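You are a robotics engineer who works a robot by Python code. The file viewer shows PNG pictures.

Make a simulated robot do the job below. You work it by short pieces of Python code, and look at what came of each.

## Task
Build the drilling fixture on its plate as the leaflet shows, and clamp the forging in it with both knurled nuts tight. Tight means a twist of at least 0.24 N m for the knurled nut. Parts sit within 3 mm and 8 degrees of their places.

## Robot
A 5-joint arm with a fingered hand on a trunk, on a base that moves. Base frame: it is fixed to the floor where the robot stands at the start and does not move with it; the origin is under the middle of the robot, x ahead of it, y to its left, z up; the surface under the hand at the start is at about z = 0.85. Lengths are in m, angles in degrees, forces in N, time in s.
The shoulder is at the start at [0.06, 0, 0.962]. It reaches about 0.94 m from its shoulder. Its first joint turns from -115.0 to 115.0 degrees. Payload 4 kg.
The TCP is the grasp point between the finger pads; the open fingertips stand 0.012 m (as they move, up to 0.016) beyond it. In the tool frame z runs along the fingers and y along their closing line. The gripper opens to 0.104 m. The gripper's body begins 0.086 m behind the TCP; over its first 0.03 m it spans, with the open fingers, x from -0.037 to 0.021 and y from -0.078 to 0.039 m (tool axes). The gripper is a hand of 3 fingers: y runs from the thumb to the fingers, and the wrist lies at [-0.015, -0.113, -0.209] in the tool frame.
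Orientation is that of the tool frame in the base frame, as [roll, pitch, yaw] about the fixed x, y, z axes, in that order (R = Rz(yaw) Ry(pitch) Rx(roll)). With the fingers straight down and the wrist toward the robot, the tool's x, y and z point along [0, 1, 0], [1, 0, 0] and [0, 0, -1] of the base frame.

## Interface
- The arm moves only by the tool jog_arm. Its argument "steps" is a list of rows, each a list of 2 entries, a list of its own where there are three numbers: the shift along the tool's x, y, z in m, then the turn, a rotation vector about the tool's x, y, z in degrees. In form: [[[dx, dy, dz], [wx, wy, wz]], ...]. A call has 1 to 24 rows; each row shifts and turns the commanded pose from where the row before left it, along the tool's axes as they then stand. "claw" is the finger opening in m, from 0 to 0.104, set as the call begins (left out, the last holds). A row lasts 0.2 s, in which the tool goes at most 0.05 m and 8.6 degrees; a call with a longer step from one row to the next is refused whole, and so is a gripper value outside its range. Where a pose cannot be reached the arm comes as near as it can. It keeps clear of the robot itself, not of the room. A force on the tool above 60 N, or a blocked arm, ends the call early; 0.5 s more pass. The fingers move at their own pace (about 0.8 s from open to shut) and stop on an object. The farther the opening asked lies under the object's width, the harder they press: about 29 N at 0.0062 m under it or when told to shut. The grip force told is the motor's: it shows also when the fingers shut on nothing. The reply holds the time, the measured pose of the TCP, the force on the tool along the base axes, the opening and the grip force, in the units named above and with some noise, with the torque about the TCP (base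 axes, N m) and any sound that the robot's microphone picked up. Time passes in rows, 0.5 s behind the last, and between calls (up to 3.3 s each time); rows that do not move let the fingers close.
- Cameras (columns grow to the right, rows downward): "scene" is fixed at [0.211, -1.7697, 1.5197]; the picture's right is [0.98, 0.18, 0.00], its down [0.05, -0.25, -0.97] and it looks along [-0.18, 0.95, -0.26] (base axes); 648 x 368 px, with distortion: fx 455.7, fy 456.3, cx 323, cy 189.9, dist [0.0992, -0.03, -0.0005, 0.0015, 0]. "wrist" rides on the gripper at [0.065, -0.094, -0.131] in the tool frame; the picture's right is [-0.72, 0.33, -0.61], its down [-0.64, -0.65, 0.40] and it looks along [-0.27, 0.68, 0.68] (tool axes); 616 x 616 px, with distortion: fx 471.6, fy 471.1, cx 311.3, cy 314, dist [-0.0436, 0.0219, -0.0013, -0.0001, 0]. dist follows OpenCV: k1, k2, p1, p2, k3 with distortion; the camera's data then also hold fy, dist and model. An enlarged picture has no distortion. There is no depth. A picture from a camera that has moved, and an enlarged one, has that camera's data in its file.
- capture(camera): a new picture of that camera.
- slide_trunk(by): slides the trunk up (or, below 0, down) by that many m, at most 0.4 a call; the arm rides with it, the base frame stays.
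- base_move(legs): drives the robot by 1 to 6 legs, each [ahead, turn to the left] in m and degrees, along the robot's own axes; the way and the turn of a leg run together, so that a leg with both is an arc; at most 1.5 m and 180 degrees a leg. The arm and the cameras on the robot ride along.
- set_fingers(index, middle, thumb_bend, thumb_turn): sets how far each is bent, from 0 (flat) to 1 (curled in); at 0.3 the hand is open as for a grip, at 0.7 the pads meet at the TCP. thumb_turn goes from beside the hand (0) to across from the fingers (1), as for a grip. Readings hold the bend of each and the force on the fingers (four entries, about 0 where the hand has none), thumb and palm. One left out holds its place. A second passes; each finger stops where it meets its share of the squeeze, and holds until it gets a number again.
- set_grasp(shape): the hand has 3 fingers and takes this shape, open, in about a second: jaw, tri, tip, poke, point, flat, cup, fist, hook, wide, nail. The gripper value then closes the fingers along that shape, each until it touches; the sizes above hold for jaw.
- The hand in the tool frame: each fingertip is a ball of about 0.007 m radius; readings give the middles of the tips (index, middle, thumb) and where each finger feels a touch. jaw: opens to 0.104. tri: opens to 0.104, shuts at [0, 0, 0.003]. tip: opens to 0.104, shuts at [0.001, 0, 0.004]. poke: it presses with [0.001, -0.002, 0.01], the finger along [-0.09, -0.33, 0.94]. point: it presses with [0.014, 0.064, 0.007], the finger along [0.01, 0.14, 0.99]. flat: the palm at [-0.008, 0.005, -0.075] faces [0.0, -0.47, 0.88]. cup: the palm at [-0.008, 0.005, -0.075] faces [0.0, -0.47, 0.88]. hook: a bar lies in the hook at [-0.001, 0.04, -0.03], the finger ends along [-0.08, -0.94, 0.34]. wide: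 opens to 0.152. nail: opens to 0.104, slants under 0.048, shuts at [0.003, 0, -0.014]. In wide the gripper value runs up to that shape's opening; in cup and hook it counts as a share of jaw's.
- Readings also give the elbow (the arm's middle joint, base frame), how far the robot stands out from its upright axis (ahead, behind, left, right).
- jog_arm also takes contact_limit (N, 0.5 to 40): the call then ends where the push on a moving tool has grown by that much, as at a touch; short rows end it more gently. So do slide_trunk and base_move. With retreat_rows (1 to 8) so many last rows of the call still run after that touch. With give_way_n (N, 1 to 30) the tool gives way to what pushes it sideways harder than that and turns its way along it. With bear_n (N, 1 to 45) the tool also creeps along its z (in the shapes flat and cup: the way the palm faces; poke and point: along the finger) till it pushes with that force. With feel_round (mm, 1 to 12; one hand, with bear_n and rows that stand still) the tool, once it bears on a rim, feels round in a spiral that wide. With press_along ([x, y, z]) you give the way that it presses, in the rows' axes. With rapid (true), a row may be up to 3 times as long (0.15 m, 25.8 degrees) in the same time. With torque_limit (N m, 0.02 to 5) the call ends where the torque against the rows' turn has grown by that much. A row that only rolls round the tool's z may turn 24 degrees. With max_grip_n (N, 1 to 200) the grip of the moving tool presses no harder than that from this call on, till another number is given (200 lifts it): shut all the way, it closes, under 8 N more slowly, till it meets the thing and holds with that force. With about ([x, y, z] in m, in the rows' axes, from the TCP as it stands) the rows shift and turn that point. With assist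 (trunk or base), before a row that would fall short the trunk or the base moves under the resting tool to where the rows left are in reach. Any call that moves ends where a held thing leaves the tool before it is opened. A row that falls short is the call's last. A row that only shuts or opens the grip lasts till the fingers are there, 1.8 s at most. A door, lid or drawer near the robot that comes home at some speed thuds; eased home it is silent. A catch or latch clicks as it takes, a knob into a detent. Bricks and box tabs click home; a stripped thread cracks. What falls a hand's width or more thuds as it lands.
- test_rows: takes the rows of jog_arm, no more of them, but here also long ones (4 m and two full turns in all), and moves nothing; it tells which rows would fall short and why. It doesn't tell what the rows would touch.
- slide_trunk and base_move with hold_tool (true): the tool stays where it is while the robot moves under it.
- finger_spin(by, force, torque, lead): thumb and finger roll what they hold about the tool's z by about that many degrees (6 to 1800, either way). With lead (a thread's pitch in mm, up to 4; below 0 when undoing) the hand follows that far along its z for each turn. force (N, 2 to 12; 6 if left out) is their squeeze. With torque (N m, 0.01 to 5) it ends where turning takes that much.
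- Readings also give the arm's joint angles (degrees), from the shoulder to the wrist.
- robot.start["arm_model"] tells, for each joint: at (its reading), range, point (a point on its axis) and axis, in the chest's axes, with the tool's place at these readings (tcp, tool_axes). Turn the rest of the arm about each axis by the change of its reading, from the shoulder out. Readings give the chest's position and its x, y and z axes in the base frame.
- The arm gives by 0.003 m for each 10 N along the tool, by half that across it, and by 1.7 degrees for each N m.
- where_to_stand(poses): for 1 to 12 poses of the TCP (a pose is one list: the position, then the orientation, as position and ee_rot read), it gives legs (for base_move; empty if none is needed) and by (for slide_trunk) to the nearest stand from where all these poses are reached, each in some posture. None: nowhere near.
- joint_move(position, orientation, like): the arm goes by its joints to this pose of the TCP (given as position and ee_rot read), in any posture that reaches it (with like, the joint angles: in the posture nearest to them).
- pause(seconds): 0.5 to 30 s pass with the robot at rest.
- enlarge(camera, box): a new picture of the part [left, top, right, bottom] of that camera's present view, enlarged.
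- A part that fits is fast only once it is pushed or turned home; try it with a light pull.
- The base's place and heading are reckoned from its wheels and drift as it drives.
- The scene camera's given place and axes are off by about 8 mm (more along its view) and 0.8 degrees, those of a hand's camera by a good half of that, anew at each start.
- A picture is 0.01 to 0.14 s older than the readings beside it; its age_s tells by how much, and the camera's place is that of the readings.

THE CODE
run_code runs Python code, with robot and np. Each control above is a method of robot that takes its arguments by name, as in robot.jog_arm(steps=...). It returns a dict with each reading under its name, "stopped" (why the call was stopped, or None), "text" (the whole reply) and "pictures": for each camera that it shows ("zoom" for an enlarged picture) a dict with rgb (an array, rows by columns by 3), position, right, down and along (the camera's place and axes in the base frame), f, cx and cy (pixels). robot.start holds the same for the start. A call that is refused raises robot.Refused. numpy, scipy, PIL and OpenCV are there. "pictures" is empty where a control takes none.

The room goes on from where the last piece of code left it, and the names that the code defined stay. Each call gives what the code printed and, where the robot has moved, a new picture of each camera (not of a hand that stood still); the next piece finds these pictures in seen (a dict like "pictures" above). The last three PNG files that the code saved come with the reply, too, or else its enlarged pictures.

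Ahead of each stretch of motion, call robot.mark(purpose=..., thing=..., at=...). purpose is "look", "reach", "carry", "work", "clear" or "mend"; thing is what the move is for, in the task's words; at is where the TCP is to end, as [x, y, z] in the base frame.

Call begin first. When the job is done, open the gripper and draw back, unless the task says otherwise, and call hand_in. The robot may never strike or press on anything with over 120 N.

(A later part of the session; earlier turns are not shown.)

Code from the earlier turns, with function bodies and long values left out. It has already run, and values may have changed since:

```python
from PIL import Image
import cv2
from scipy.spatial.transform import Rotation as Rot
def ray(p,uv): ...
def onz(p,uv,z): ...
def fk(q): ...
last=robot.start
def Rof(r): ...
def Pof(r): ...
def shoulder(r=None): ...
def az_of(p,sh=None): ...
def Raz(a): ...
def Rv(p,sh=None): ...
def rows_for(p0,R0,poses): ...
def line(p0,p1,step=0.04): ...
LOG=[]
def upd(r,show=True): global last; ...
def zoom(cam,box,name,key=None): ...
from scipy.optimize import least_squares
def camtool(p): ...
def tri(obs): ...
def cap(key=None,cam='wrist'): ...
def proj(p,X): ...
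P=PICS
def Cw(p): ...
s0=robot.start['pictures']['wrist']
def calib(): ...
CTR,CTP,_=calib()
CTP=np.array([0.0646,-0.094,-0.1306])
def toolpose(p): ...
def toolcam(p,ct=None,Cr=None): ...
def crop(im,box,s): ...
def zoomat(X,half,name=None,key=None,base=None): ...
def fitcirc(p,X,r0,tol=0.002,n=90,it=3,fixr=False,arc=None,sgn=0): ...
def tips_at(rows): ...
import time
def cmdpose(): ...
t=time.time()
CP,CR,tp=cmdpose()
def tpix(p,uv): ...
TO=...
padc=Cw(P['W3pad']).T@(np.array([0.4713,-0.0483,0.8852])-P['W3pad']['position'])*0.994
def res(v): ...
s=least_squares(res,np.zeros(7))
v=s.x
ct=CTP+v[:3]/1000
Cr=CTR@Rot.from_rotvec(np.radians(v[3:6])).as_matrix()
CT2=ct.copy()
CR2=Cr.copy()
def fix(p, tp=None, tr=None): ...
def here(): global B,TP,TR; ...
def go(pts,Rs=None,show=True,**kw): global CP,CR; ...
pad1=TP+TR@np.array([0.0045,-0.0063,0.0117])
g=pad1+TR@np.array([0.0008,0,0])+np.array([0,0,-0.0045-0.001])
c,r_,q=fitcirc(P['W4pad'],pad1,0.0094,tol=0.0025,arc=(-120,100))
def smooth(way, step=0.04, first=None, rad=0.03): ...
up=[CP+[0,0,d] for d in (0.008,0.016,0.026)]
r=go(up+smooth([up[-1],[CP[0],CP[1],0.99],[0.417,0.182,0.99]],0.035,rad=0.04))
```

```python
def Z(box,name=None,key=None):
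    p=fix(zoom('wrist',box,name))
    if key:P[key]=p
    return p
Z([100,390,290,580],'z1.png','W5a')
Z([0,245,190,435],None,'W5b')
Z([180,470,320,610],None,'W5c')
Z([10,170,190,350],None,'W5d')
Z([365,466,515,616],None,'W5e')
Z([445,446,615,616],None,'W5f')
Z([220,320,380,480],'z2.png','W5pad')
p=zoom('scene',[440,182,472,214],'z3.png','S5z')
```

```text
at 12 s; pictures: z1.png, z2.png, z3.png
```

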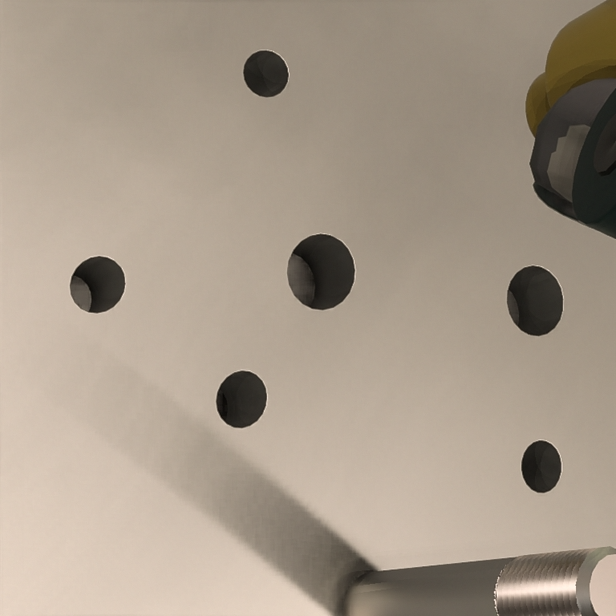

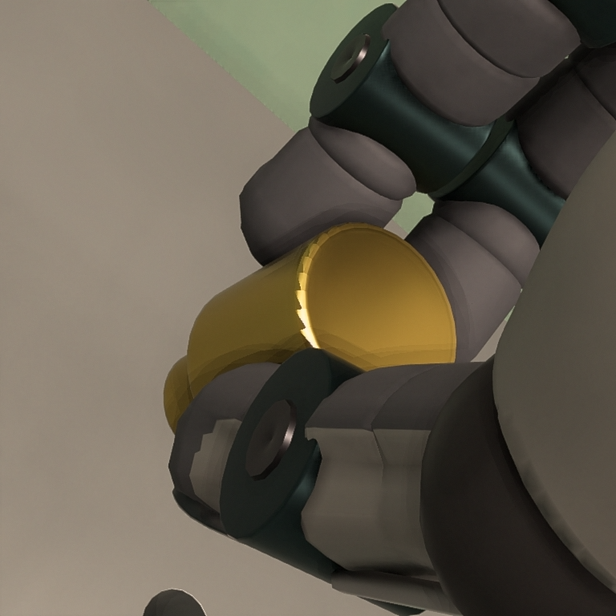

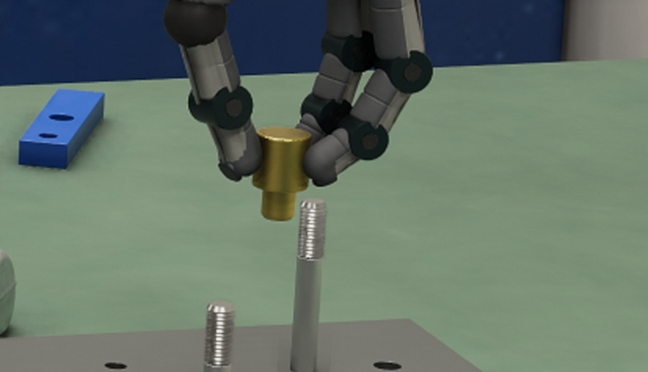

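```python
Z([365,20,505,160],'z1.png')
Z([430,100,570,240],'z2.png')
Z([295,110,425,240],'z3.png')
```

```text
at 12 s; pictures: z1.png, z2.png, z3.png
```

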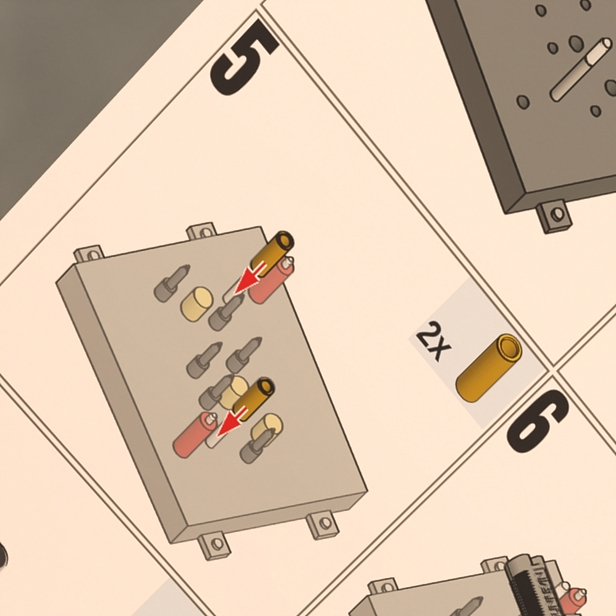

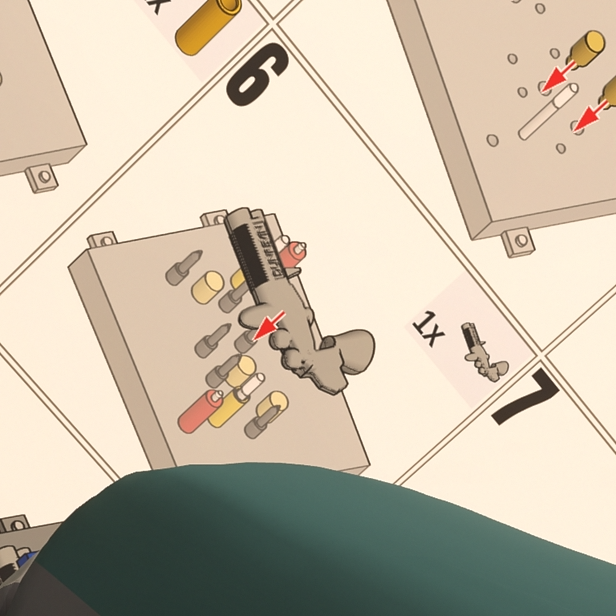

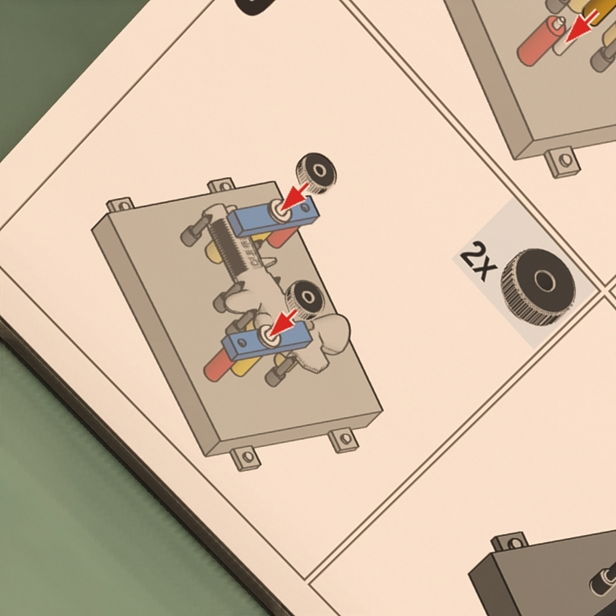

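```python
ZP=0.878
HP={'L1':((198,474),.0062,'W5a'),'L2':((265,484),.0062,'W5a'),'L3':((75,378),.0062,'W5b'),'g':((124,368),.0042,'W5b'),'f':((180,413),.0042,'W5a'),'e':((129,478),.0042,'W5a'),'h':((174,514),.0042,'W5a'),'d':((267,536),.0042,'W5a'),'c':((7,388),.0042,'W5b')}
HOLE={}
for n,(uv,r0,k) in HP.items():
    X=onz(P['W5'],uv,ZP);c,r_,q=fitcirc(P[k],X,r0,tol=0.002,sgn=1);HOLE[n]=c;print(n,c,round(r_*1000,2),round(q,2))
for a,b in [('g','f'),('c','e'),('c','d'),('g','d'),('e','h')]: print(a,b,np.linalg.norm(HOLE[a]-HOLE[b]))
LF={'g':(286,308),'f':(405,308),'c':(184,451),'e':(398,451),'h':(488,453),'d':(651,391)}
for a,b in [('g','f'),('c','e'),('c','d'),('g','d'),('e','h')]: print(a,b,np.linalg.norm(np.array(LF[a])-LF[b])/3)
t=HOLE['L1']+TR@np.array([0.0015,0.0003,0])
r=go(line(CP,[t[0],t[1],0.925],0.035))
P['W6']=B
Z([130,330,320,520],'z1.png','W6a')
```

```text
L1 [0.4196 0.1685 0.878 ] 6.28 1.0
L2 [0.4502 0.1368 0.878 ] 6.26 0.98
L3 [0.3963 0.2481 0.878 ] 6.26 1.0
g [0.421  0.2399 0.878 ] 4.2 1.0
f [0.4325 0.2017 0.878 ] 4.2 1.0
e [0.3888 0.191  0.878 ] 4.25 1.0
h [0.3964 0.1619 0.878 ] 4.25 1.0
d [0.4317 0.1152 0.878 ] 4.24 1.0
c [0.368  0.2593 0.878 ] 4.26 0.74
g f 0.0399026969413153
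c e 0.07138407645432446
c d 0.15753337687918464
g d 0.12515507574863202
e h 0.030091646825992385
g f 39.666666666666664
c e 71.33333333333333
c d 156.94620451323794
g d 124.77268219535165
e h 30.0074064931384
t 12.7 stop None p [0.4206, 0.1695, 0.9263] rot [179.9, 0.0, 107.9] F [-0.1, -0.5, 0.5] T [-0.01, 0.01, 0.0] w 0.012 gf 18.7 ff [9.2, 6.7, 0.0, 0.0, 15.6, 0.0]
   at [0.4201 0.1691 0.9258] cmd [0.4194 0.17   0.925 ] err mm [ 0.7 -1.   0.8] rot err [ 0.08 -0.06  0.1 ]
at 13 s; pictures: scene, wrist, z1.png
```

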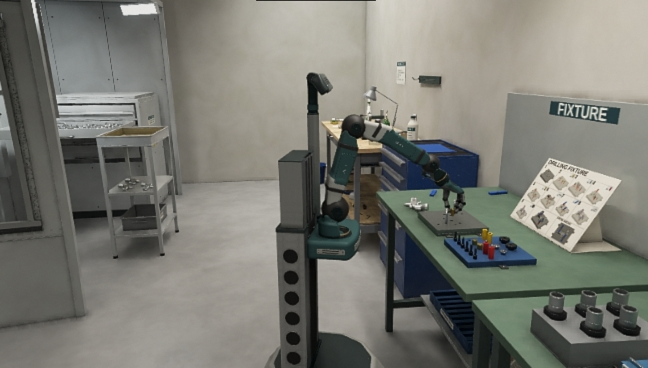

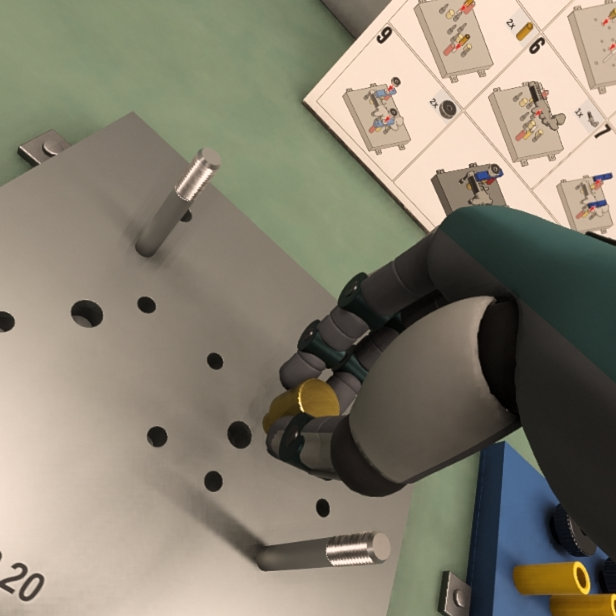

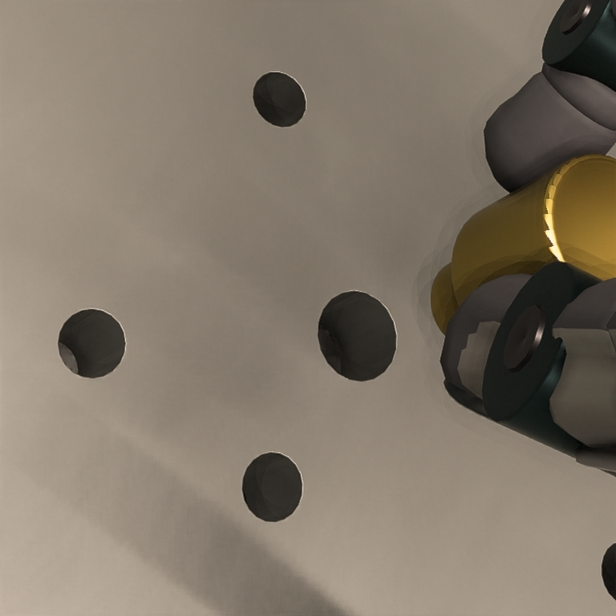

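```python
Z([0,190,190,380],None,'W6b');Z([240,450,400,610],None,'W6c');Z([10,100,230,320],None,'W6d');Z([420,456,580,616],None,'W6e');Z([496,496,616,616],None,'W6f');Z([220,320,380,480],None,'W6pad')
# fused poses of the earlier views
def fused(r,p):
    a,Ra=toolpose(p);f,Rf=fk(r['joint angles']);A=np.array(r['chest axes']).T;f=np.array(r['chest position'])+A@f;Rf=A@Rf
    return (a+Pof(r)+2*f)/4,Rot.from_matrix([Ra,Rof(r),Rf,Rf]).mean().as_matrix()
VIEW={}
for nm,i in [('W1',1),('W2',2),('W3',3)]:
    tp,tr=fused(LOG[i],P[nm]);VIEW[nm]=(tp,tr)
    for k in list(P):
        if k.startswith(nm): P[k]=fix(P[k],tp,tr)
for nm in ['W4','W5','W6']: VIEW[nm]=(P[nm]['tp'],P[nm]['tr'])
LM={n:(c.copy(),HP[n][1],1) for n,c in HOLE.items()}
LM.update({'yel1':(onz(P['W1yel'],(191.5,292),0.9105),0.0085,-1),'nut1':(onz(P['W1yel'],(369.5,131.5),0.890),0.0053,1),
 'tab':(onz(P['W1'],(50,311),0.859),0.0043,0),'tab2':(onz(P['W2'],(136,373),0.859),0.0043,0),
 'st1':(onz(P['W5'],(288,573),0.944),0.004,0),'st2':(onz(P['W5'],(172,261),0.944),0.004,0)})
def inpic(p,X,m=25):
    u,v=proj(p,X)[0];return m<u<616-m and m<v<616-m
OB=[]
def addobs(view,key,n,qmin=0.55,verbose=True,**kw):
    X,r0,sg=LM[n];p=P[key]
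    c,r_,q=fitcirc(p,X,r0,tol=kw.pop('tol',0.0025),sgn=sg,**kw)
    ok=q>=qmin and abs(r_-r0)<0.0007
    if verbose: print(view,key,n,np.round((c-X)[:2]*1000,2),round(r_*1000,2),round(q,2),ok)
    if ok: OB.append((view,n,tpix(p,proj(p,c)[0])))
for v,k,ns in [('W1','W1yel',['yel1','nut1']),('W2','W2yel',['yel1','nut1']),('W3','W3yel',['yel1','nut1']),('W4','W4yel',['yel1','nut1']),
  ('W1','W1tab',['tab']),('W2','W2tab',['tab']),('W3','W3tab',['tab']),('W4','W4tab',['tab']),
  ('W1','W1tab2',['tab2']),('W2','W2tab2',['tab2']),('W3','W3tab2',['tab2']),('W4','W4tab2',['tab2']),
  ('W5','W5a',['L1','L2','f','e','h','d']),('W5','W5b',['L3','g','c']),('W5','W5f',['yel1','nut1']),('W5','W5e',['tab2']),
  ('W6','W6a',['L1','f','e','h']),('W6','W6b',['L3','g']),('W6','W6c',['d']),('W6','W6f',['yel1']),('W6','W6e',['tab2'])]:
    for n in ns: addobs(v,k,n,tol=0.003,qmin=0.45)
```

```text
W1 W1yel yel1 [ 0.11 -0.02] 8.5 1.0 True
W1 W1yel nut1 [-0.16 -0.08] 5.35 0.79 True
W2 W2yel yel1 [1.01 0.31] 8.53 1.0 True
W2 W2yel nut1 [0.87 0.27] 5.34 0.92 True
W3 W3yel yel1 [0.43 1.43] 8.53 0.9 True
W3 W3yel nut1 [0.3  1.34] 5.3 0.89 True
W4 W4yel yel1 [0.9  1.73] 8.55 0.84 True
W4 W4yel nut1 [0.69 1.63] 5.29 0.79 True
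W1 W1tab tab [0.53 0.28] 4.28 0.93 True
W2 W2tab tab [0.99 0.54] 4.31 0.72 True
W3 W3tab tab [0.34 1.47] 4.42 0.71 True
W4 W4tab tab [0.49 1.67] 4.42 0.7 True
W1 W1tab2 tab2 [ 0.22 -0.56] 4.47 0.64 True
W2 W2tab2 tab2 [ 0.48 -0.45] 4.46 0.59 True
W3 W3tab2 tab2 [-0.09  1.02] 4.34 0.56 True
W4 W4tab2 tab2 [0.32 1.4 ] 4.33 0.64 True
W5 W5a L1 [ 0. -0.] 6.28 1.0 True
W5 W5a L2 [ 0.   -0.01] 6.27 0.98 True
W5 W5a f [0. 0.] 4.2 1.0 True
W5 W5a e [ 0. -0.] 4.25 1.0 True
W5 W5a h [-0.  0.] 4.25 1.0 True
W5 W5a d [ 0. -0.] 4.24 1.0 True
W5 W5b L3 [0. 0.] 6.26 1.0 True
W5 W5b g [0. 0.] 4.2 1.0 True
W5 W5b c [-0. -0.] 4.25 0.74 True
W5 W5f yel1 [-0.21  0.51] 7.72 0.26 False
W5 W5f nut1 [ 0.52 -0.49] 5.43 0.28 False
W5 W5e tab2 [ 2.87 -1.47] 4.66 0.36 False
W6 W6a L1 [-0.42  0.69] 6.26 1.0 True
W6 W6a f [-0.53  0.66] 4.19 1.0 True
W6 W6a e [-0.44  0.65] 4.25 1.0 True
W6 W6a h [-0.41  0.69] 4.25 1.0 True
W6 W6b L3 [-0.53  0.52] 6.23 1.0 True
W6 W6b g [-0.57  0.56] 4.2 1.0 True
W6 W6c d [-0.31  0.71] 4.25 1.0 True
W6 W6f yel1 [ 2.87 -1.14] 9.01 0.18 False
W6 W6e tab2 [ 2.41 -0.77] 4.5 0.52 True
at 13 s; pictures: 115_zoom.png, 116_zoom.png, 117_zoom.png
```

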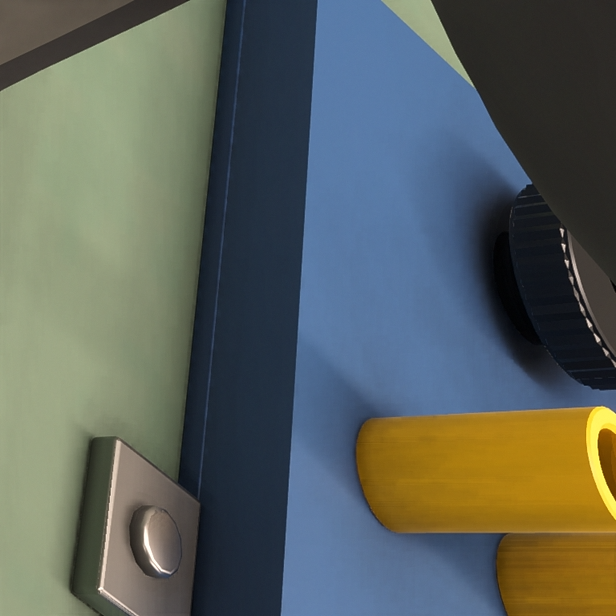

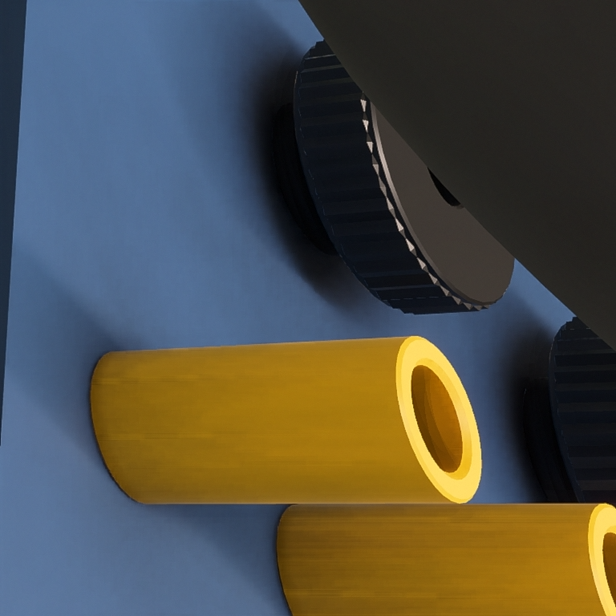

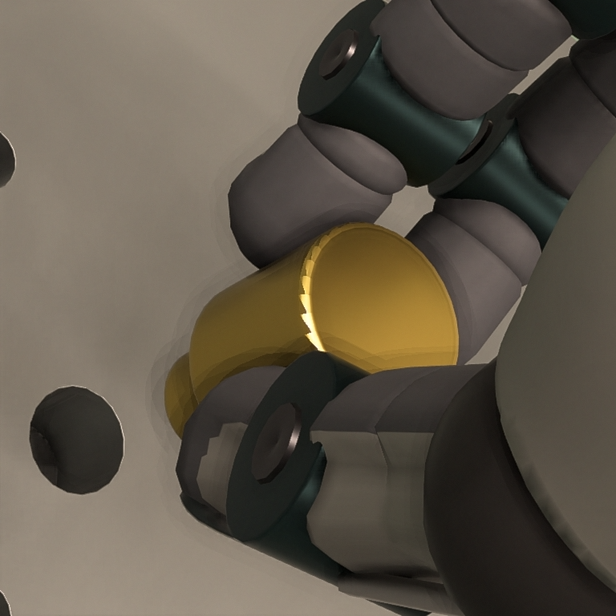

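```python
OB=[o for o in OB if not (o[0]=='W6' and o[1]=='tab2')]
OB.append(('W6','tab2',tpix(P['W6e'],(160,540))));OB.append(('W6','yel1',tpix(P['W6f'],(438,419))))
for v,k,n,uv in [('W5','W5f','yel1',(498,598)),('W5','W5f','nut1',(515,552))]:
    X=onz(P['W5'],uv,LM[n][0][2]);c,r_,q=fitcirc(P[k],X,LM[n][1],tol=0.002,sgn=LM[n][2]);print(n,c,r_,q);OB.append((v,n,tpix(P[k],proj(P[k],c)[0])))
for v,k,n,uv in [('W5','W5c','st1',(290,573)),('W6','W6c','st1',(381,547)),('W5','W5d','st2',(172,260)),('W6','W6d','st2',(210,157))]:
    X=onz(P[v],uv,0.944);c,r_,q=fitcirc(P[k],X,0.004,tol=0.0012,sgn=0);print(n,c,r_,q);OB.append((v,n,tpix(P[k],proj(P[k],c)[0])))
PLANE=['L1','L2','L3','c','d','e','f','g','h']
def BA(verbose=True,sp=0.6,sr=0.08):
    vs=list(VIEW);ls=[n for n in LM if sum(o[1]==n for o in OB)>0]
    vi={v:i for i,v in enumerate(vs)};li={n:i for i,n in enumerate(ls)}
    iv=np.array([vi[o[0]] for o in OB]);il=np.array([li[o[1]] for o in OB]);xy=np.array([o[2] for o in OB])
    tp0=np.array([VIEW[v][0] for v in vs]);tr0=np.array([VIEW[v][1] for v in vs]);L0=np.array([LM[n][0] for n in ls])
    pl=[li[n] for n in PLANE if n in li];nv=len(vs)
    def unpack(x):
        c=CT2+x[:3]/1000;Cr=CR2@Rot.from_rotvec(np.radians(x[3:6])).as_matrix()
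        d=x[6:6+6*nv].reshape(nv,6);tp=tp0+d[:,:3]/1000;tr=tr0@Rot.from_rotvec(np.radians(d[:,3:])).as_matrix()
        return c,Cr,d,tp,tr,L0+x[6+6*nv:].reshape(-1,3)/1000
    def f(x):
        c,Cr,d,tp,tr,L=unpack(x)
        Xt=np.einsum('nji,nj->ni',tr[iv],L[il]-tp[iv]);Xc=(Xt-c)@Cr
        e=(Xc[:,:2]/Xc[:,2:]-xy)*Xc[:,2:]*1000/SIG[:,None]
        out=[e.ravel(),(d[:,:3]/sp).ravel(),(d[:,3:]/sr).ravel(),x[:3]/1.0,x[3:6]/0.45,(L[pl,2]-L[pl,2].mean())*1000/0.02,(L[:,2]-L0[:,2])*1000/30]
        for xy_,X,s in TO:
            cc=Cr.T@(np.array(X)-c);out.append((cc[:2]/cc[2]-xy_)*cc[2]*1000/s)
        return np.concatenate(out)
    SIG=np.array([0.03 if o[1] in PLANE else 0.2 for o in OB])
    s=least_squares(f,np.zeros(6+6*nv+3*len(ls)),loss='soft_l1',f_scale=2)
    c,Cr,d,tp,tr,L=unpack(s.x)
    if verbose:
        print('cam',s.x[:6],'cost',s.cost)
        for v in vs: print(v,np.round(d[vi[v]],2))
        for n in ls: print(n,L[li[n]])
        e=f(s.x)[:2*len(OB)].reshape(-1,2)*SIG[:,None];print([(o[0],o[1],np.round(np.linalg.norm(x),2)) for o,x in zip(OB,e) if np.linalg.norm(x)>0.15])
    return c,Cr,{v:(tp[vi[v]],tr[vi[v]]) for v in vs},{n:L[li[n]] for n in ls}
c3,Cr3,V3,L3=BA()
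p=P['W6pad']
for zt in (-0.007,-0.0062,-0.0055):
    X=TP+TR@np.array([-0.0015,-0.0005,zt]);c,r_,q=fitcirc(p,X,0.010,tol=0.0012,arc=(-120,60));print(zt,TR.T@(c-TP),r_,q)
```

```text
yel1 [ 0.5251 -0.0309  0.9105] 0.008711126985303843 0.7888888888888889
nut1 [ 0.5931 -0.0567  0.89  ] 0.005390303109510397 0.6777777777777778
st1 [0.3951 0.1227 0.944 ] 0.004016642524486806 1.0
st1 [0.3954 0.1229 0.944 ] 0.004045349864198215 1.0
st2 [0.4396 0.2651 0.944 ] 0.003960349594222666 0.9777777777777777
st2 [0.4393 0.2659 0.944 ] 0.003951407680581464 0.8666666666666667
cam [-1.0414  0.1435 -0.0558  0.2028 -0.1988  0.5351] cost 4.77956346513392
W1 [ 0.11  0.08  0.11 -0.01  0.   -0.01]
W2 [-0.22  0.45 -0.28  0.01  0.01  0.02]
W3 [ 0.23 -0.28  0.1   0.   -0.01 -0.01]
W4 [-0.23 -0.35  0.23 -0.01 -0.   -0.01]
W5 [-0.07  0.06 -0.14 -0.    0.01 -0.01]
W6 [ 0.17  0.05 -0.03  0.01  0.02  0.01]
L1 [0.4197 0.1699 0.8776]
L2 [0.4499 0.1383 0.8776]
L3 [0.3969 0.2496 0.8776]
g [0.4216 0.2413 0.8776]
f [0.4329 0.203  0.8776]
e [0.3891 0.1924 0.8776]
h [0.3964 0.1633 0.8776]
d [0.4314 0.1168 0.8776]
c [0.3686 0.2609 0.8776]
yel1 [ 0.5215 -0.0268  0.9109]
nut1 [ 0.5881 -0.0517  0.8907]
tab [0.5236 0.0761 0.8584]
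tab2 [0.4844 0.0005 0.8572]
st1 [0.3937 0.1248 0.9459]
st2 [0.4393 0.2655 0.9453]
[('W2', 'tab2', np.float64(0.18))]
-0.007 [-0.0016 -0.0006 -0.007 ] 0.009809952669418533 0.7666666666666667
-0.0062 [-0.002  -0.     -0.0062] 0.009875801883404969 0.7555555555555555
-0.0055 [-0.0024  0.0006 -0.0055] 0.009817290764732103 0.7555555555555555
at 13 s; pictures: none, as the robot has not moved
```

```python
CT2,CR2=c3,Cr3
for n in L3: LM[n]=(L3[n],LM[n][1],LM[n][2])
for v in V3:
    for k in list(P):
        if k.startswith(v) and (len(k)==len(v) or not k[len(v)].isdigit()): P[k]=fix(P[k],*V3[v])
TP,TR=V3['W6']
p=P['W6pad']
X=TP+TR@np.array([-0.0015,-0.0005,-0.0062]);c,r_,q=fitcirc(p,X,0.010,tol=0.0012,arc=(-120,60));ax=TR.T@(c-TP);print(ax,r_,q)
def circ(X,r,n=60,R=np.eye(3)):
    th=np.linspace(0,2*np.pi,n);return np.array(X)+r*(np.outer(np.cos(th),R[:,0])+np.outer(np.sin(th),R[:,1]))
def draw(p,curves,name,col=(255,0,0),gain=1.0):
    im=np.clip(p['rgb']*gain,0,255).astype(np.uint8).copy()
    for c in curves:
        cv2.polylines(im,[np.round(proj(p,c)*16).astype(np.int32)],False,col,1,cv2.LINE_AA,4)
    Image.fromarray(im).save(name)
draw(p,[circ(c-[0,0,0.001],0.01),circ(c-[0,0,0.020],0.01),circ(c-[0,0,0.031],0.006),circ(LM['L1'][0],0.00625)],'z1.png')
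print('hole in tool',TR.T@(LM['L1'][0]-TP))
```

```text
[-0.0019  0.0002 -0.0062] 0.009674712319540306 0.7333333333333333
hole in tool [ 0.001  -0.0003  0.0482]
at 13 s; pictures: z1.png
```

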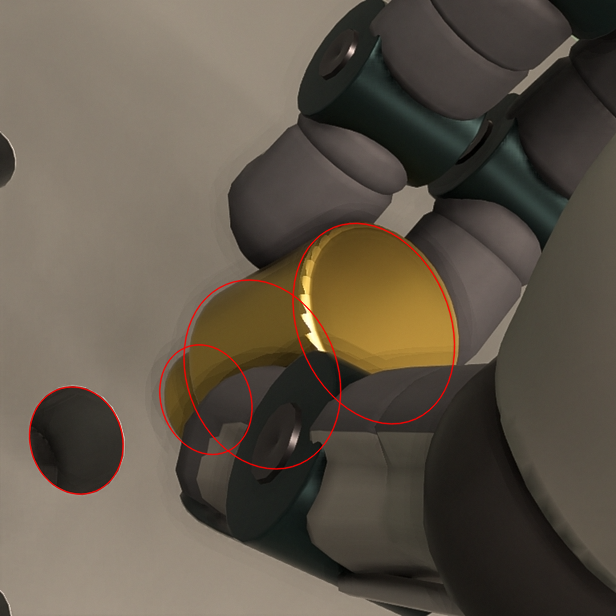

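```python
def Zat(X,half,name=None,key=None):
    u,v=proj(B,X)[0];d=(np.array(X)-B['position'])@B['along']
    h=int(min(300,max(52,half*B['f']/d)))
    l=int(np.clip(u-h,0,616-2*h));t=int(np.clip(v-h,0,616-2*h))
    return Z([l,t,l+2*h,t+2*h],name,key)
NV=[6]
def loc(names,verbose=True,qmin=0.7,rec=True):
    # refine TP from known round features
    global TP,TR,B
    obs=[]
    for n in names:
        X,r0,sg=LM[n]
        if not inpic(B,X,14): continue
        p=Zat(X,0.012)
        c,r_,q=fitcirc(p,X,r0,tol=0.0025,sgn=sg)
        if q>=qmin and abs(r_-r0)<0.0003: obs.append((n,tpix(p,proj(p,c)[0])))
        elif verbose: print('  skip',n,round(r_*1000,2),round(q,2))
    if not obs: print('no landmarks');return
    L=np.array([LM[n][0] for n,_ in obs]);xy=np.array([o for _,o in obs])
    def f(x):
        Xc=((L-TP-x[:3]/1000)@(TR@Rot.from_rotvec(np.radians(x[3:])).as_matrix())-CT2)@CR2
        return np.r_[((Xc[:,:2]/Xc[:,2:]-xy)*Xc[:,2:]*1000/0.04).ravel(),x[:3]/0.6,x[3:]/0.08]
    s=least_squares(f,np.zeros(6),loss='soft_l1',f_scale=2)
    if rec:
        NV[0]+=1;v='V%d'%NV[0];VIEW[v]=(TP.copy(),TR.copy())
        for n,o in obs: OB.append((v,n,o))
    TP=TP+s.x[:3]/1000;TR=TR@Rot.from_rotvec(np.radians(s.x[3:])).as_matrix();B=fix(B)
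    if verbose: print('loc',[n for n,_ in obs],np.round(s.x,2),'cost',round(s.cost,1),'TP-CP',np.round((TP-CP)*1000,2))
d=LM['L1'][0]+[0,0,0.003]-(TP+TR@np.array([ax[0],ax[1],0.0258]))
r=go([CP+d])
loc(['f','e','h','g','L3'])
p=Z([220,320,380,480],None,'W7pad')
X=TP+TR@ax;c,r_,q=fitcirc(p,X,0.0097,tol=0.0012,arc=(-120,60));ax=TR.T@(c-TP);print(ax,r_,q)
draw(p,[circ(c-[0,0,0.001],0.01),circ(c-[0,0,0.0193],0.01),circ(c-[0,0,0.0304],0.006),circ(LM['L1'][0],0.00625)],'z1.png')
print('hole in tool',TR.T@(LM['L1'][0]-TP))
p=zoom('scene',[436,200,468,226],'z2.png')
```

```text
t 13.4 stop None p [0.4186, 0.1714, 0.9055] rot [179.8, 0.2, 108.3] F [-1.1, 0.0, 0.0] T [0.0, 0.03, -0.02] w 0.012 gf 18.0 ff [9.2, 6.8, 0.0, 0.0, 15.6, 0.1]
   at [0.4185 0.1713 0.9064] cmd [0.418  0.1725 0.9056] err mm [ 0.5 -1.2  0.8] rot err [-0.11 -0.2  -0.02]
loc ['f', 'e', 'h', 'g', 'L3'] [ 0.11 -0.13 -0.18  0.01  0.02  0.01] cost 0.6 TP-CP [ 0.59 -1.31  0.6 ]
[-0.0019  0.0003 -0.0062] 0.009651565820452403 0.7555555555555555
hole in tool [-0.0015  0.0005  0.0286]
at 13 s; pictures: scene, wrist, z1.png, z2.png
```

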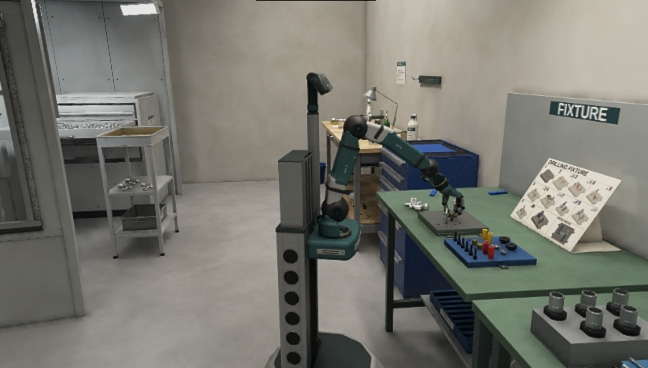

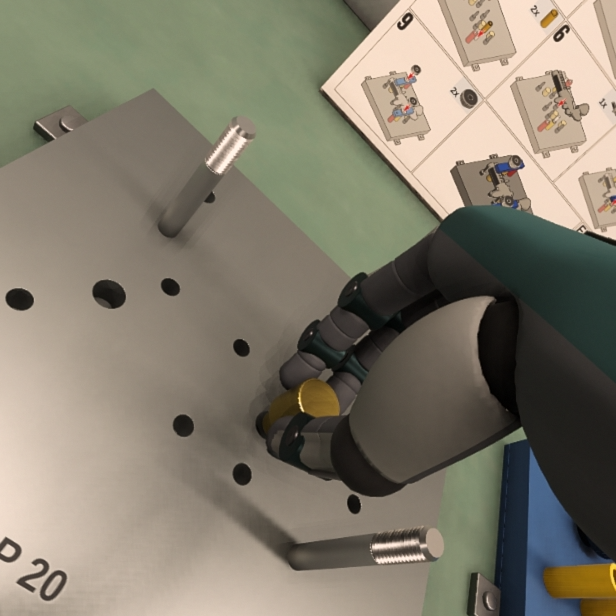

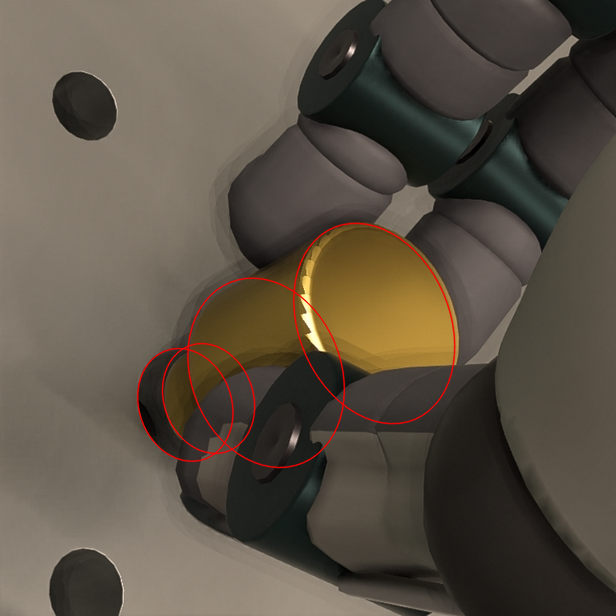

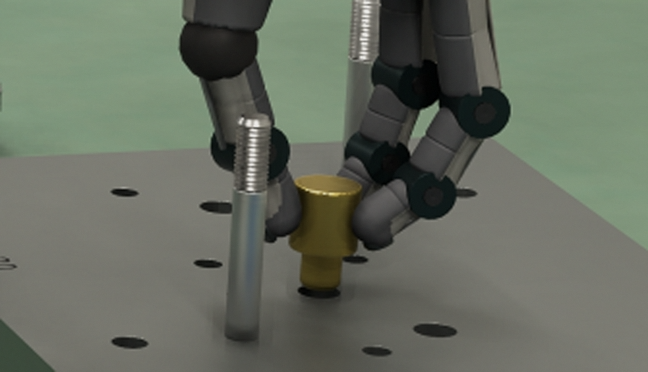

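```python
d=TR@np.array([0.0004,0.0002,0]);d[2]=0
z0=TP[2]
r=go([CP+d+[0,0,-0.002],CP+d+[0,0,-0.008],CP+d+[0,0,-0.014],CP+d+[0,0,-0.018]],contact_limit=6)
print(r['text'])
loc(['f','e','h','g','L3']);print('sunk',z0-TP[2])
p=Z([220,320,380,480],'z1.png','W8pad')
p=zoom('scene',[436,200,468,226],'z2.png')
```

```text
t 15.1 stop stopped in row 4: the force on the tool changed by as much as was asked; the commanded pose now lies on the row's line, as far along as the tool got p [0.4189, 0.1733, 0.8915] rot [179.8, 0.1, 108.3] F [-0.1, -0.5, 2.1] T [-0.01, -0.01, -0.01] w 0.0122 gf 18.0 ff [10.3, 7.4, 0.0, 0.0, 16.6, 0.1]
   at [0.4191 0.1719 0.8918] cmd [0.418 0.173 0.891] err mm [ 1.1 -1.1  0.8] rot err [-0.17 -0.13  0.05]
clock: 15.1
position: [0.4189, 0.1733, 0.8915]
ee_rot: [179.8, 0.1, 108.3]
ft_force: [-0.1, -0.5, 2.1]
torque: [-0.01, -0.01, -0.01]
grip_width: 0.0122
finger_force: 18.0
shape: jaw
bend: [0.68, 0.67, 0.64, 1.0]
finger forces: [10.3, 7.4, 0.0, 0.0, 16.6, 0.1]
fingertips: [[0.0071, 0.0114, 0.003], [-0.0108, 0.0121, 0.0034], [-0.0001, -0.0142, 0.0025]]
touch: [[0.0042, 0.0087, 0.0032], [-0.0092, 0.0081, 0.0028], [-0.0003, -0.0076, 0.0022]]
joint angles: [-18.2, 9.5, 0.0, 118.6, 0.0, 14.7, -0.2]
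elbow: [0.0288, 0.0289, 1.2871]
joints allow a turn about the tool's z of: [0.0, 0.0]
trunk travel left (down, up): [-0.475, 0.515]
robot x, y, heading: [-0.1241, 0.0012, -0.2]
stands out: [0.594, 0.286, 0.326, 0.326]
chest position: [-0.1201, -0.0008, 0.9618]
chest axes: [[1.0, -0.0003, 0.0001], [0.0003, 1.0, 0.0], [-0.0001, 0.0, 1.0]]
stopped in row 4: the force on the tool changed by as much as was asked; the commanded pose now lies on the row's line, as far along as the tool got
loc ['f', 'e', 'h', 'g', 'L3'] [-0.33  0.18 -0.03  0.01  0.02  0.  ] cost 0.4 TP-CP [ 0.73 -0.89  0.8 ]
sunk 0.0144312945206162
at 15 s; pictures: scene, wrist, z1.png, z2.png
```

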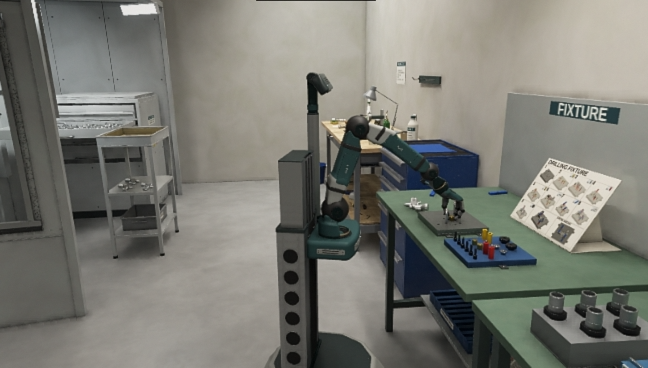

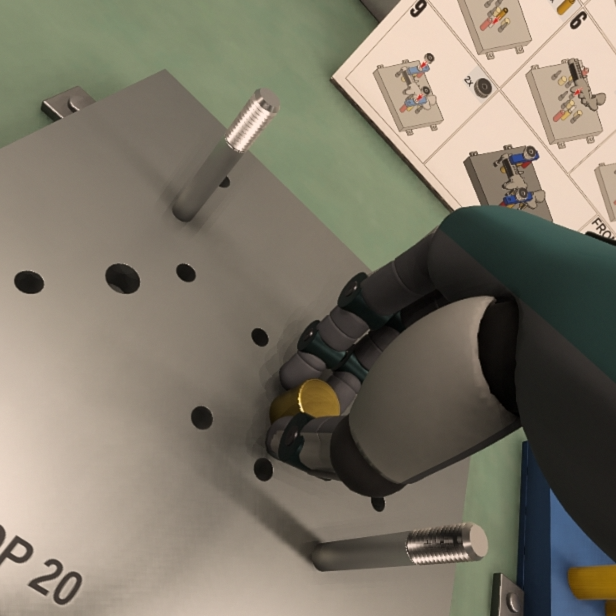

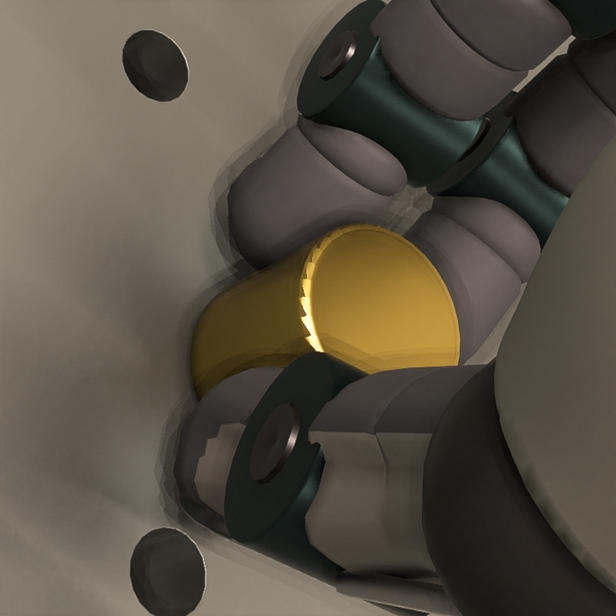

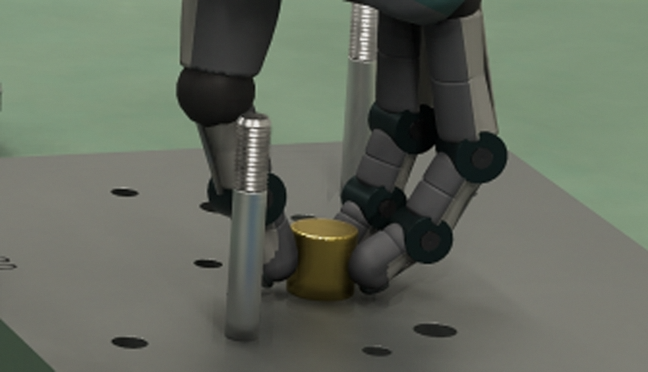

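```python
p=P['W8pad']=fix(P['W8pad']);c,r_,q=fitcirc(p,LM['L1'][0]+[0,0,0.020],0.0097,tol=0.0012,arc=(-120,60));print('pad top vs hole',(c-LM['L1'][0])*1000,r_)
ZP=0.8776
T={}
T['pad1']=tri([(P['W1pads'],(186.5,243)),(P['W2pads'],(201,202))])[0]
T['red2']=tri([(P['W1pinsR'],(594,181)),(P['W2pinsR'],(559,97))])[0]
for n,a,b,c_ in [('pin6',(572,540),(565,465),(521,513)),('pin5',(425,529),(431,457),(396,510)),('pin4',(263,518),(276,448),(249,504)),('pin3',(79,505),(94,436),(72,495))]:
    X,e=tri([(P['W1pinsR'],a),(P['W2pinsR'],b),(P['W3pinsR'],c_)]);T[n]=X;print(n,X,e)
print(T)
for n,k,X,r0,arc,sg in [('pad1','W1pads',T['pad1']*[1,1,0]+[0,0,.8922],.0097,None,0),('pad2','W1pads',onz(P['W1pads'],(470,293),.8922),.0097,(100,250),0),('yel2','W1yel',onz(P['W1yel'],(392,357),.9109),.0085,None,-1),('was1','W1yel',onz(P['W1yel'],(543,471),.8835),.0115,None,-1)]:
    c,r_,q=fitcirc(P[k],X,r0,tol=0.0015,arc=arc,sgn=sg);print(n,c,r_,q);T[n]=c
print('red1',onz(P['W3pinsR'],(348,75),T['red2'][2]))
# hole b (partly hidden) and frame of the plate
A=np.array([[LF[n][0]/3000,-LF[n][1]/3000] for n in LF]);Bm=np.array([LM[n][0][:2] for n in LF])
a0,b0=A.mean(0),Bm.mean(0);u,s_,vt=np.linalg.svd((Bm-b0).T@(A-a0));RP=u@vt
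def leaf(px): return np.r_[b0+RP@(np.array([px[0],-px[1]])/3000-a0),ZP]
print('plate angle',np.degrees(np.arctan2(RP[1,1],RP[0,1])),[np.round((leaf(LF[n])-LM[n][0])[:2]*1000,1) for n in LF])
print(leaf((232,237)),leaf((596,496)),leaf((231,131)),leaf((596,600)))
```

```text
pad top vs hole [ 0.3092  0.1959 20.    ] 0.009703449763838341
pin6 [ 0.4616 -0.2222  0.9125] [2.1549932034749858e-05, 9.644998542068838e-05, 8.744503238966207e-05]
pin5 [ 0.4516 -0.1891  0.9127] [0.00014810801437905034, 0.00015427350853890854, 0.0002921653349377243]
pin4 [ 0.442  -0.1568  0.9125] [0.00011932055737013541, 0.0001502195096785861, 0.00026264377216485453]
pin3 [ 0.4324 -0.1242  0.9124] [8.332906226582843e-05, 0.00022117142543523556, 0.00019931188849666687]
{'pad1': array([ 0.4657, -0.0434,  0.891 ]), 'red2': array([ 0.5145, -0.2082,  0.9234]), 'pin6': array([ 0.4616, -0.2222,  0.9125]), 'pin5': array([ 0.4516, -0.1891,  0.9127]), 'pin4': array([ 0.442 , -0.1568,  0.9125]), 'pin3': array([ 0.4324, -0.1242,  0.9124])}
pad1 [ 0.465  -0.0431  0.8922] 0.009338601711578565 0.5888888888888889
pad2 [ 0.4776 -0.085   0.8922] 0.009411408300350359 0.6555555555555556
yel2 [ 0.5329 -0.0652  0.9109] 0.008493027686864281 0.9333333333333333
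was1 [ 0.5489 -0.1182  0.8835] 0.011934895925705962 0.6222222222222222
red1 [ 0.502  -0.1681  0.9234]
plate angle 16.57230271143802 [array([1.4, 0.2]), array([1.5, 0.5]), array([-1. , -0.4]), array([-1.1, -0.3]), array([-0.6, -0.1]), array([-0.2,  0.2])]
[0.4406 0.2655 0.8776] [0.3924 0.1246 0.8776] [0.4743 0.2759 0.8776] [0.3592 0.1147 0.8776]
at 15 s; pictures: none, as the robot has not moved
```

```python
SH=np.array([-0.0600,-0.0007,0.9618])
WT=np.array([-0.0150,-0.1134,-0.2093]);AX=np.array([0,0.6018,0.7987])
def Rloc(psi,pitch=0):
    # tool orientation for arm azimuth 0: closing line yawed by psi, tipped by pitch (fingers' side down if >0)
    ps,pi_=np.radians(psi),np.radians(pitch)
    y=np.array([np.cos(ps)*np.cos(pi_),np.sin(ps)*np.cos(pi_),-np.sin(pi_)]);xh=np.array([-np.sin(ps),np.cos(ps),0]);z0=np.cross(xh,y)
    f=lambda t:(AX[1]*y+AX[2]*(np.cos(t)*z0+np.sin(t)*xh))[1]
    from scipy.optimize import brentq
    t=brentq(f,-1.3,1.3);z=np.cos(t)*z0+np.sin(t)*xh
    return np.array([np.cross(y,z),y,z]).T
def Rz(a): return Rot.from_euler('z',a).as_matrix()
def Rat(p,RL,sh=None):
    sh=SH if sh is None else sh
    off=-(RL@WT)[1];d=np.array(p[:2])-sh[:2]
    return Rz(np.arctan2(d[1],d[0])-np.arcsin(off/np.linalg.norm(d)))@RL
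def Rv(p,sh=None): return Rat(p,Rloc(0),sh)
def pose_for(X,pt,RL,sh=None):
    # tool pose that puts tool point pt at world X
    p=np.array(X,float)
    for i in range(4):
        R=Rat(p,RL,sh);p=X-R@np.array(pt)
    return p,Rat(p,RL,sh)
def handpts(yb,yt):
    segs=[]
    for x in (6.3,-11):
        ch=[(x,yb,3.7,7),(x,yb+14.4,-4.7-0.43*(yb-12.6),8.5),(x,43+0.8*(yb-12.6),-29.7-0.52*(yb-12.6),9),(x,38.6,-76,9)]
        segs+=list(zip(ch[:-1],ch[1:]))
    ch=[(0,-yt,2.6,7.3),(0,-yt-6.5,-19.5,10),(0,-30-0.8*(yt-15.5),-52.5,11.5),(0,-20,-85,16)]
    segs+=list(zip(ch[:-1],ch[1:]))
    return np.array([np.array(a)+(np.array(b)-a)*t for a,b in segs for t in np.linspace(0,1,8)])/1000
def clear(p,R,hp,obst,lifts=(0,0.01,0.02,0.03,0.045)):
    best=(1,None)
    for l in lifts:
        W=p+[0,0,l]+hp[:,:3]@R.T
        for n,(x,y,zt,r) in obst.items():
            dr=np.hypot(W[:,0]-x,W[:,1]-y)-r;dz=W[:,2]-zt
            d=np.where((dr>0)&(dz>0),np.hypot(dr,dz),np.maximum(dr,dz))-hp[:,3]
            if d.min()<best[0]: best=(d.min(),n)
    return best
ZT=0.872
du=(T['pin6']-T['pin3'])/3;du[2]=0;print(du)
T['pin2']=T['pin3']-du;T['pin1']=T['pin3']-2*du
T['pad3']=2*T['pad2']-T['pad1'];T['red1']=np.array([0.503,-0.1697,0.9234]);T['yel1']=LM['yel1'][0];T['nut1']=LM['nut1'][0]
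UD=du/np.linalg.norm(du)
T['was2']=T['was1']+0.046*UD;T['nut2']=T['nut1']+0.06*UD
H={n:LM[n][0] for n in PLANE};H['st1']=LM['st1'][0];H['st2']=LM['st2'][0]
WD=np.array([RP[0,1],RP[1,1],0]);H['a']=H['st1']-0.034*WD;H['b']=H['st2']+0.034*WD
def part(n,X,z0):
    k=n[:3]
    if k=='pad': return {n:(X[0],X[1],z0+0.020,0.010)}
    if k=='pin': return {n:(X[0],X[1],z0+0.040,0.004),n+'c':(X[0],X[1],z0+0.014,0.007)}
    if k=='red': return {n:(X[0],X[1],z0+0.043,0.009),n+'t':(X[0],X[1],z0+0.052,0.003)}
    if k=='yel': return {n:(X[0],X[1],z0+0.039,0.0085)}
    if k=='was': return {n:(X[0],X[1],z0+0.012,0.012)}
    if k=='nut': return {n:(X[0],X[1],z0+0.019,0.018)}
def obst(tray,plate):
    o={'st1':(*H['st1'][:2],0.9456,0.005),'st2':(*H['st2'][:2],0.9456,0.005)}
    for n in tray:o.update(part(n,T[n],ZT))
    for h,k in plate.items():o.update(part(k+h,H[h],ZP))
    return o
def scan(X,z,yb,yt,o,psis=range(-40,41,10)):
    out=[]
    for psi in psis:
        p,R=pose_for(np.array([X[0],X[1],z]),[-0.002,0,0.003],Rloc(psi))
        d,n=clear(p,R,handpts(yb,yt),o);out.append('%d:%.0f(%s)'%(psi,d*1000,n))
    return ' '.join(out)
alltray=[n for n in T if n!='pad1']
print('L2',scan(H['L2'],ZP+.011,17,19,obst([],{'L1':'pad'})))
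print('L3',scan(H['L3'],ZP+.012,17,19,obst([],{'L1':'pad'})))
for n in ['pad2','pad3']: print(n,scan(T[n],ZT+.012,20,20,obst([m for m in alltray if m!=n],{})))
pads={'L1':'pad','L2':'pad','L3':'pad'}
for h in 'cdefgh':
    print(h,'alone',scan(H[h],ZP+.026,11,13,obst([],pads)))
    print(h,'all  ',scan(H[h],ZP+.026,11,13,obst([],{**pads,**{k:'pin' for k in 'cdefgh' if k!=h}})))
full={**pads,**{k:'pin' for k in 'cdefgh'}}
for h in 'ab': print(h,scan(H[h],ZP+.035,16,18,obst([],full)))
for i in range(1,7):
    n='pin%d'%i;print(n,scan(T[n],ZT+.026,14,14,obst([m for m in alltray if m!=n and m[:3]!='pad'],{})))
for n in ['red1','red2']: print(n,scan(T[n],ZT+.035,19,20,obst([m for m in alltray if m!=n and m[:3] not in('pad','pin')],{})))
```

```text
[ 0.0097 -0.0327  0.    ]
L2 -40:-5(st1) -30:2(st1) -20:6(st1) -10:8(st1) 0:9(st1) 10:8(st1) 20:5(st1) 30:0(st1) 40:-7(st1)
L3 -40:13(st2) -30:5(st2) -20:-3(st2) -10:-13(st2) 0:-10(st2) 10:-5(st2) 20:4(st2) 30:12(st2) 40:18(st2)
pad2 -40:-12(pad3) -30:-8(pad3) -20:-1(pad3) -10:7(pad3) 0:5(yel2) 10:-4(yel2) 20:-3(yel2) 30:-1(yel2) 40:3(yel1)
pad3 -40:-15(red1) -30:-15(red1) -20:-4(red1) -10:6(red1) 0:8(was1) 10:7(was1) 20:8(was1) 30:7(yel2) 40:1(yel2)
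c alone -40:-4(padL3) -30:-3(padL3) -20:-2(padL3) -10:-0(padL3) 0:2(padL3) 10:4(padL3) 20:6(padL3) 30:9(padL3) 40:13(padL3)
c all   -40:-4(padL3) -30:-3(padL3) -20:-2(padL3) -10:-0(padL3) 0:2(padL3) 10:4(padL3) 20:6(padL3) 30:9(padL3) 40:13(padL3)
d alone -40:0(st1) -30:1(st1) -20:2(st1) -10:1(padL2) 0:-0(padL2) 10:-1(padL2) 20:-3(st1) 30:-5(st1) 40:-4(st1)
d all   -40:0(st1) -30:1(st1) -20:2(st1) -10:1(padL2) 0:-0(padL2) 10:-1(padL2) 20:-3(st1) 30:-5(st1) 40:-4(st1)
e alone -40:-3(padL1) -30:-1(padL1) -20:2(padL1) -10:5(padL1) 0:8(padL1) 10:11(padL1) 20:13(padL1) 30:12(padL3) 40:11(padL3)
e all   -40:-3(padL1) -30:-1(padL1) -20:2(padL1) -10:2(pinf) 0:1(pinf) 10:1(pinf) 20:7(pinf) 30:12(padL3) 40:11(pinc)
f alone -40:14(padL1) -30:15(padL1) -20:18(padL1) -10:16(padL1) 0:14(padL1) 10:12(padL1) 20:7(st2) 30:0(st2) 40:4(st2)
f all   -40:7(pine) -30:11(pine) -20:13(pine) -10:13(pine) 0:13(pine) 10:12(padL1) 20:7(st2) 30:0(st2) 40:-5(ping)
g alone -40:1(padL3) -30:1(padL3) -20:1(padL3) -10:-2(st2) 0:-7(st2) 10:-13(st2) 20:-6(st2) 30:-13(st2) 40:-7(st2)
g all   -40:1(padL3) -30:1(padL3) -20:1(padL3) -10:-2(st2) 0:-7(st2) 10:-13(st2) 20:-6(st2) 30:-13(st2) 40:-7(st2)
h alone -40:4(padL1) -30:2(padL1) -20:1(padL1) -10:0(padL1) 0:0(padL1) 10:0(padL1) 20:1(padL1) 30:2(padL1) 40:4(padL1)
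h all   -40:-2(pind) -30:2(padL1) -20:1(padL1) -10:0(padL1) 0:0(padL1) 10:0(padL1) 20:1(padL1) 30:2(padL1) 40:-4(pine)
a -40:7(st1) -30:2(st1) -20:-5(st1) -10:-12(st1) 0:-7(st1) 10:-11(st1) 20:-8(st1) 30:-1(st1) 40:5(st1)
b -40:-13(st2) -30:-11(st2) -20:-9(st2) -10:-8(st2) 0:-8(st2) 10:-8(st2) 20:-9(st2) 30:-10(st2) 40:-8(st2)
pin1 -40:-11(pin2) -30:-7(pin2) -20:0(pin2) -10:6(pin2) 0:11(pin2) 10:14(pin2) 20:17(pin2) 30:21(pin2) 40:22(pin2c)
pin2 -40:-8(pin3) -30:-9(pin3) -20:-2(pin3) -10:5(pin3) 0:10(pin3) 10:13(pin3) 20:16(pin3) 30:16(pin1c) 40:14(pin1c)
pin3 -40:-7(pin4) -30:-11(pin4) -20:-4(pin4) -10:3(pin4) 0:8(pin4) 10:12(pin4) 20:15(pin4) 30:17(pin2) 40:15(pin2c)
pin4 -40:-6(pin5) -30:-12(pin5) -20:-6(pin5) -10:1(pin5) 0:7(pin5) 10:8(red1) 20:10(red1) 30:16(pin3) 40:16(pin3c)
pin5 -40:-7(pin6) -30:-10(pin6) -20:-7(pin6) -10:0(pin6) 0:6(pin6) 10:3(red1) 20:-3(red1t) 30:0(red1) 40:4(red1)
pin6 -40:7(pin5) -30:8(pin5) -20:9(pin5) -10:10(pin5) 0:10(red2) 10:1(red2) 20:-3(red2t) 30:2(red2t) 40:-2(red1)
red1 -40:-10(red2) -30:-11(red2) -20:-7(red2) -10:1(red2) 0:8(red2) 10:12(red2) 20:16(red2) 30:20(red2) 40:25(was1)
red2 -40:3(red1) -30:5(red1) -20:7(red1) -10:10(red1) 0:12(red1) 10:15(red1) 20:18(red1) 30:20(red1) 40:21(red1)
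at 15 s; pictures: none, as the robot has not moved
```

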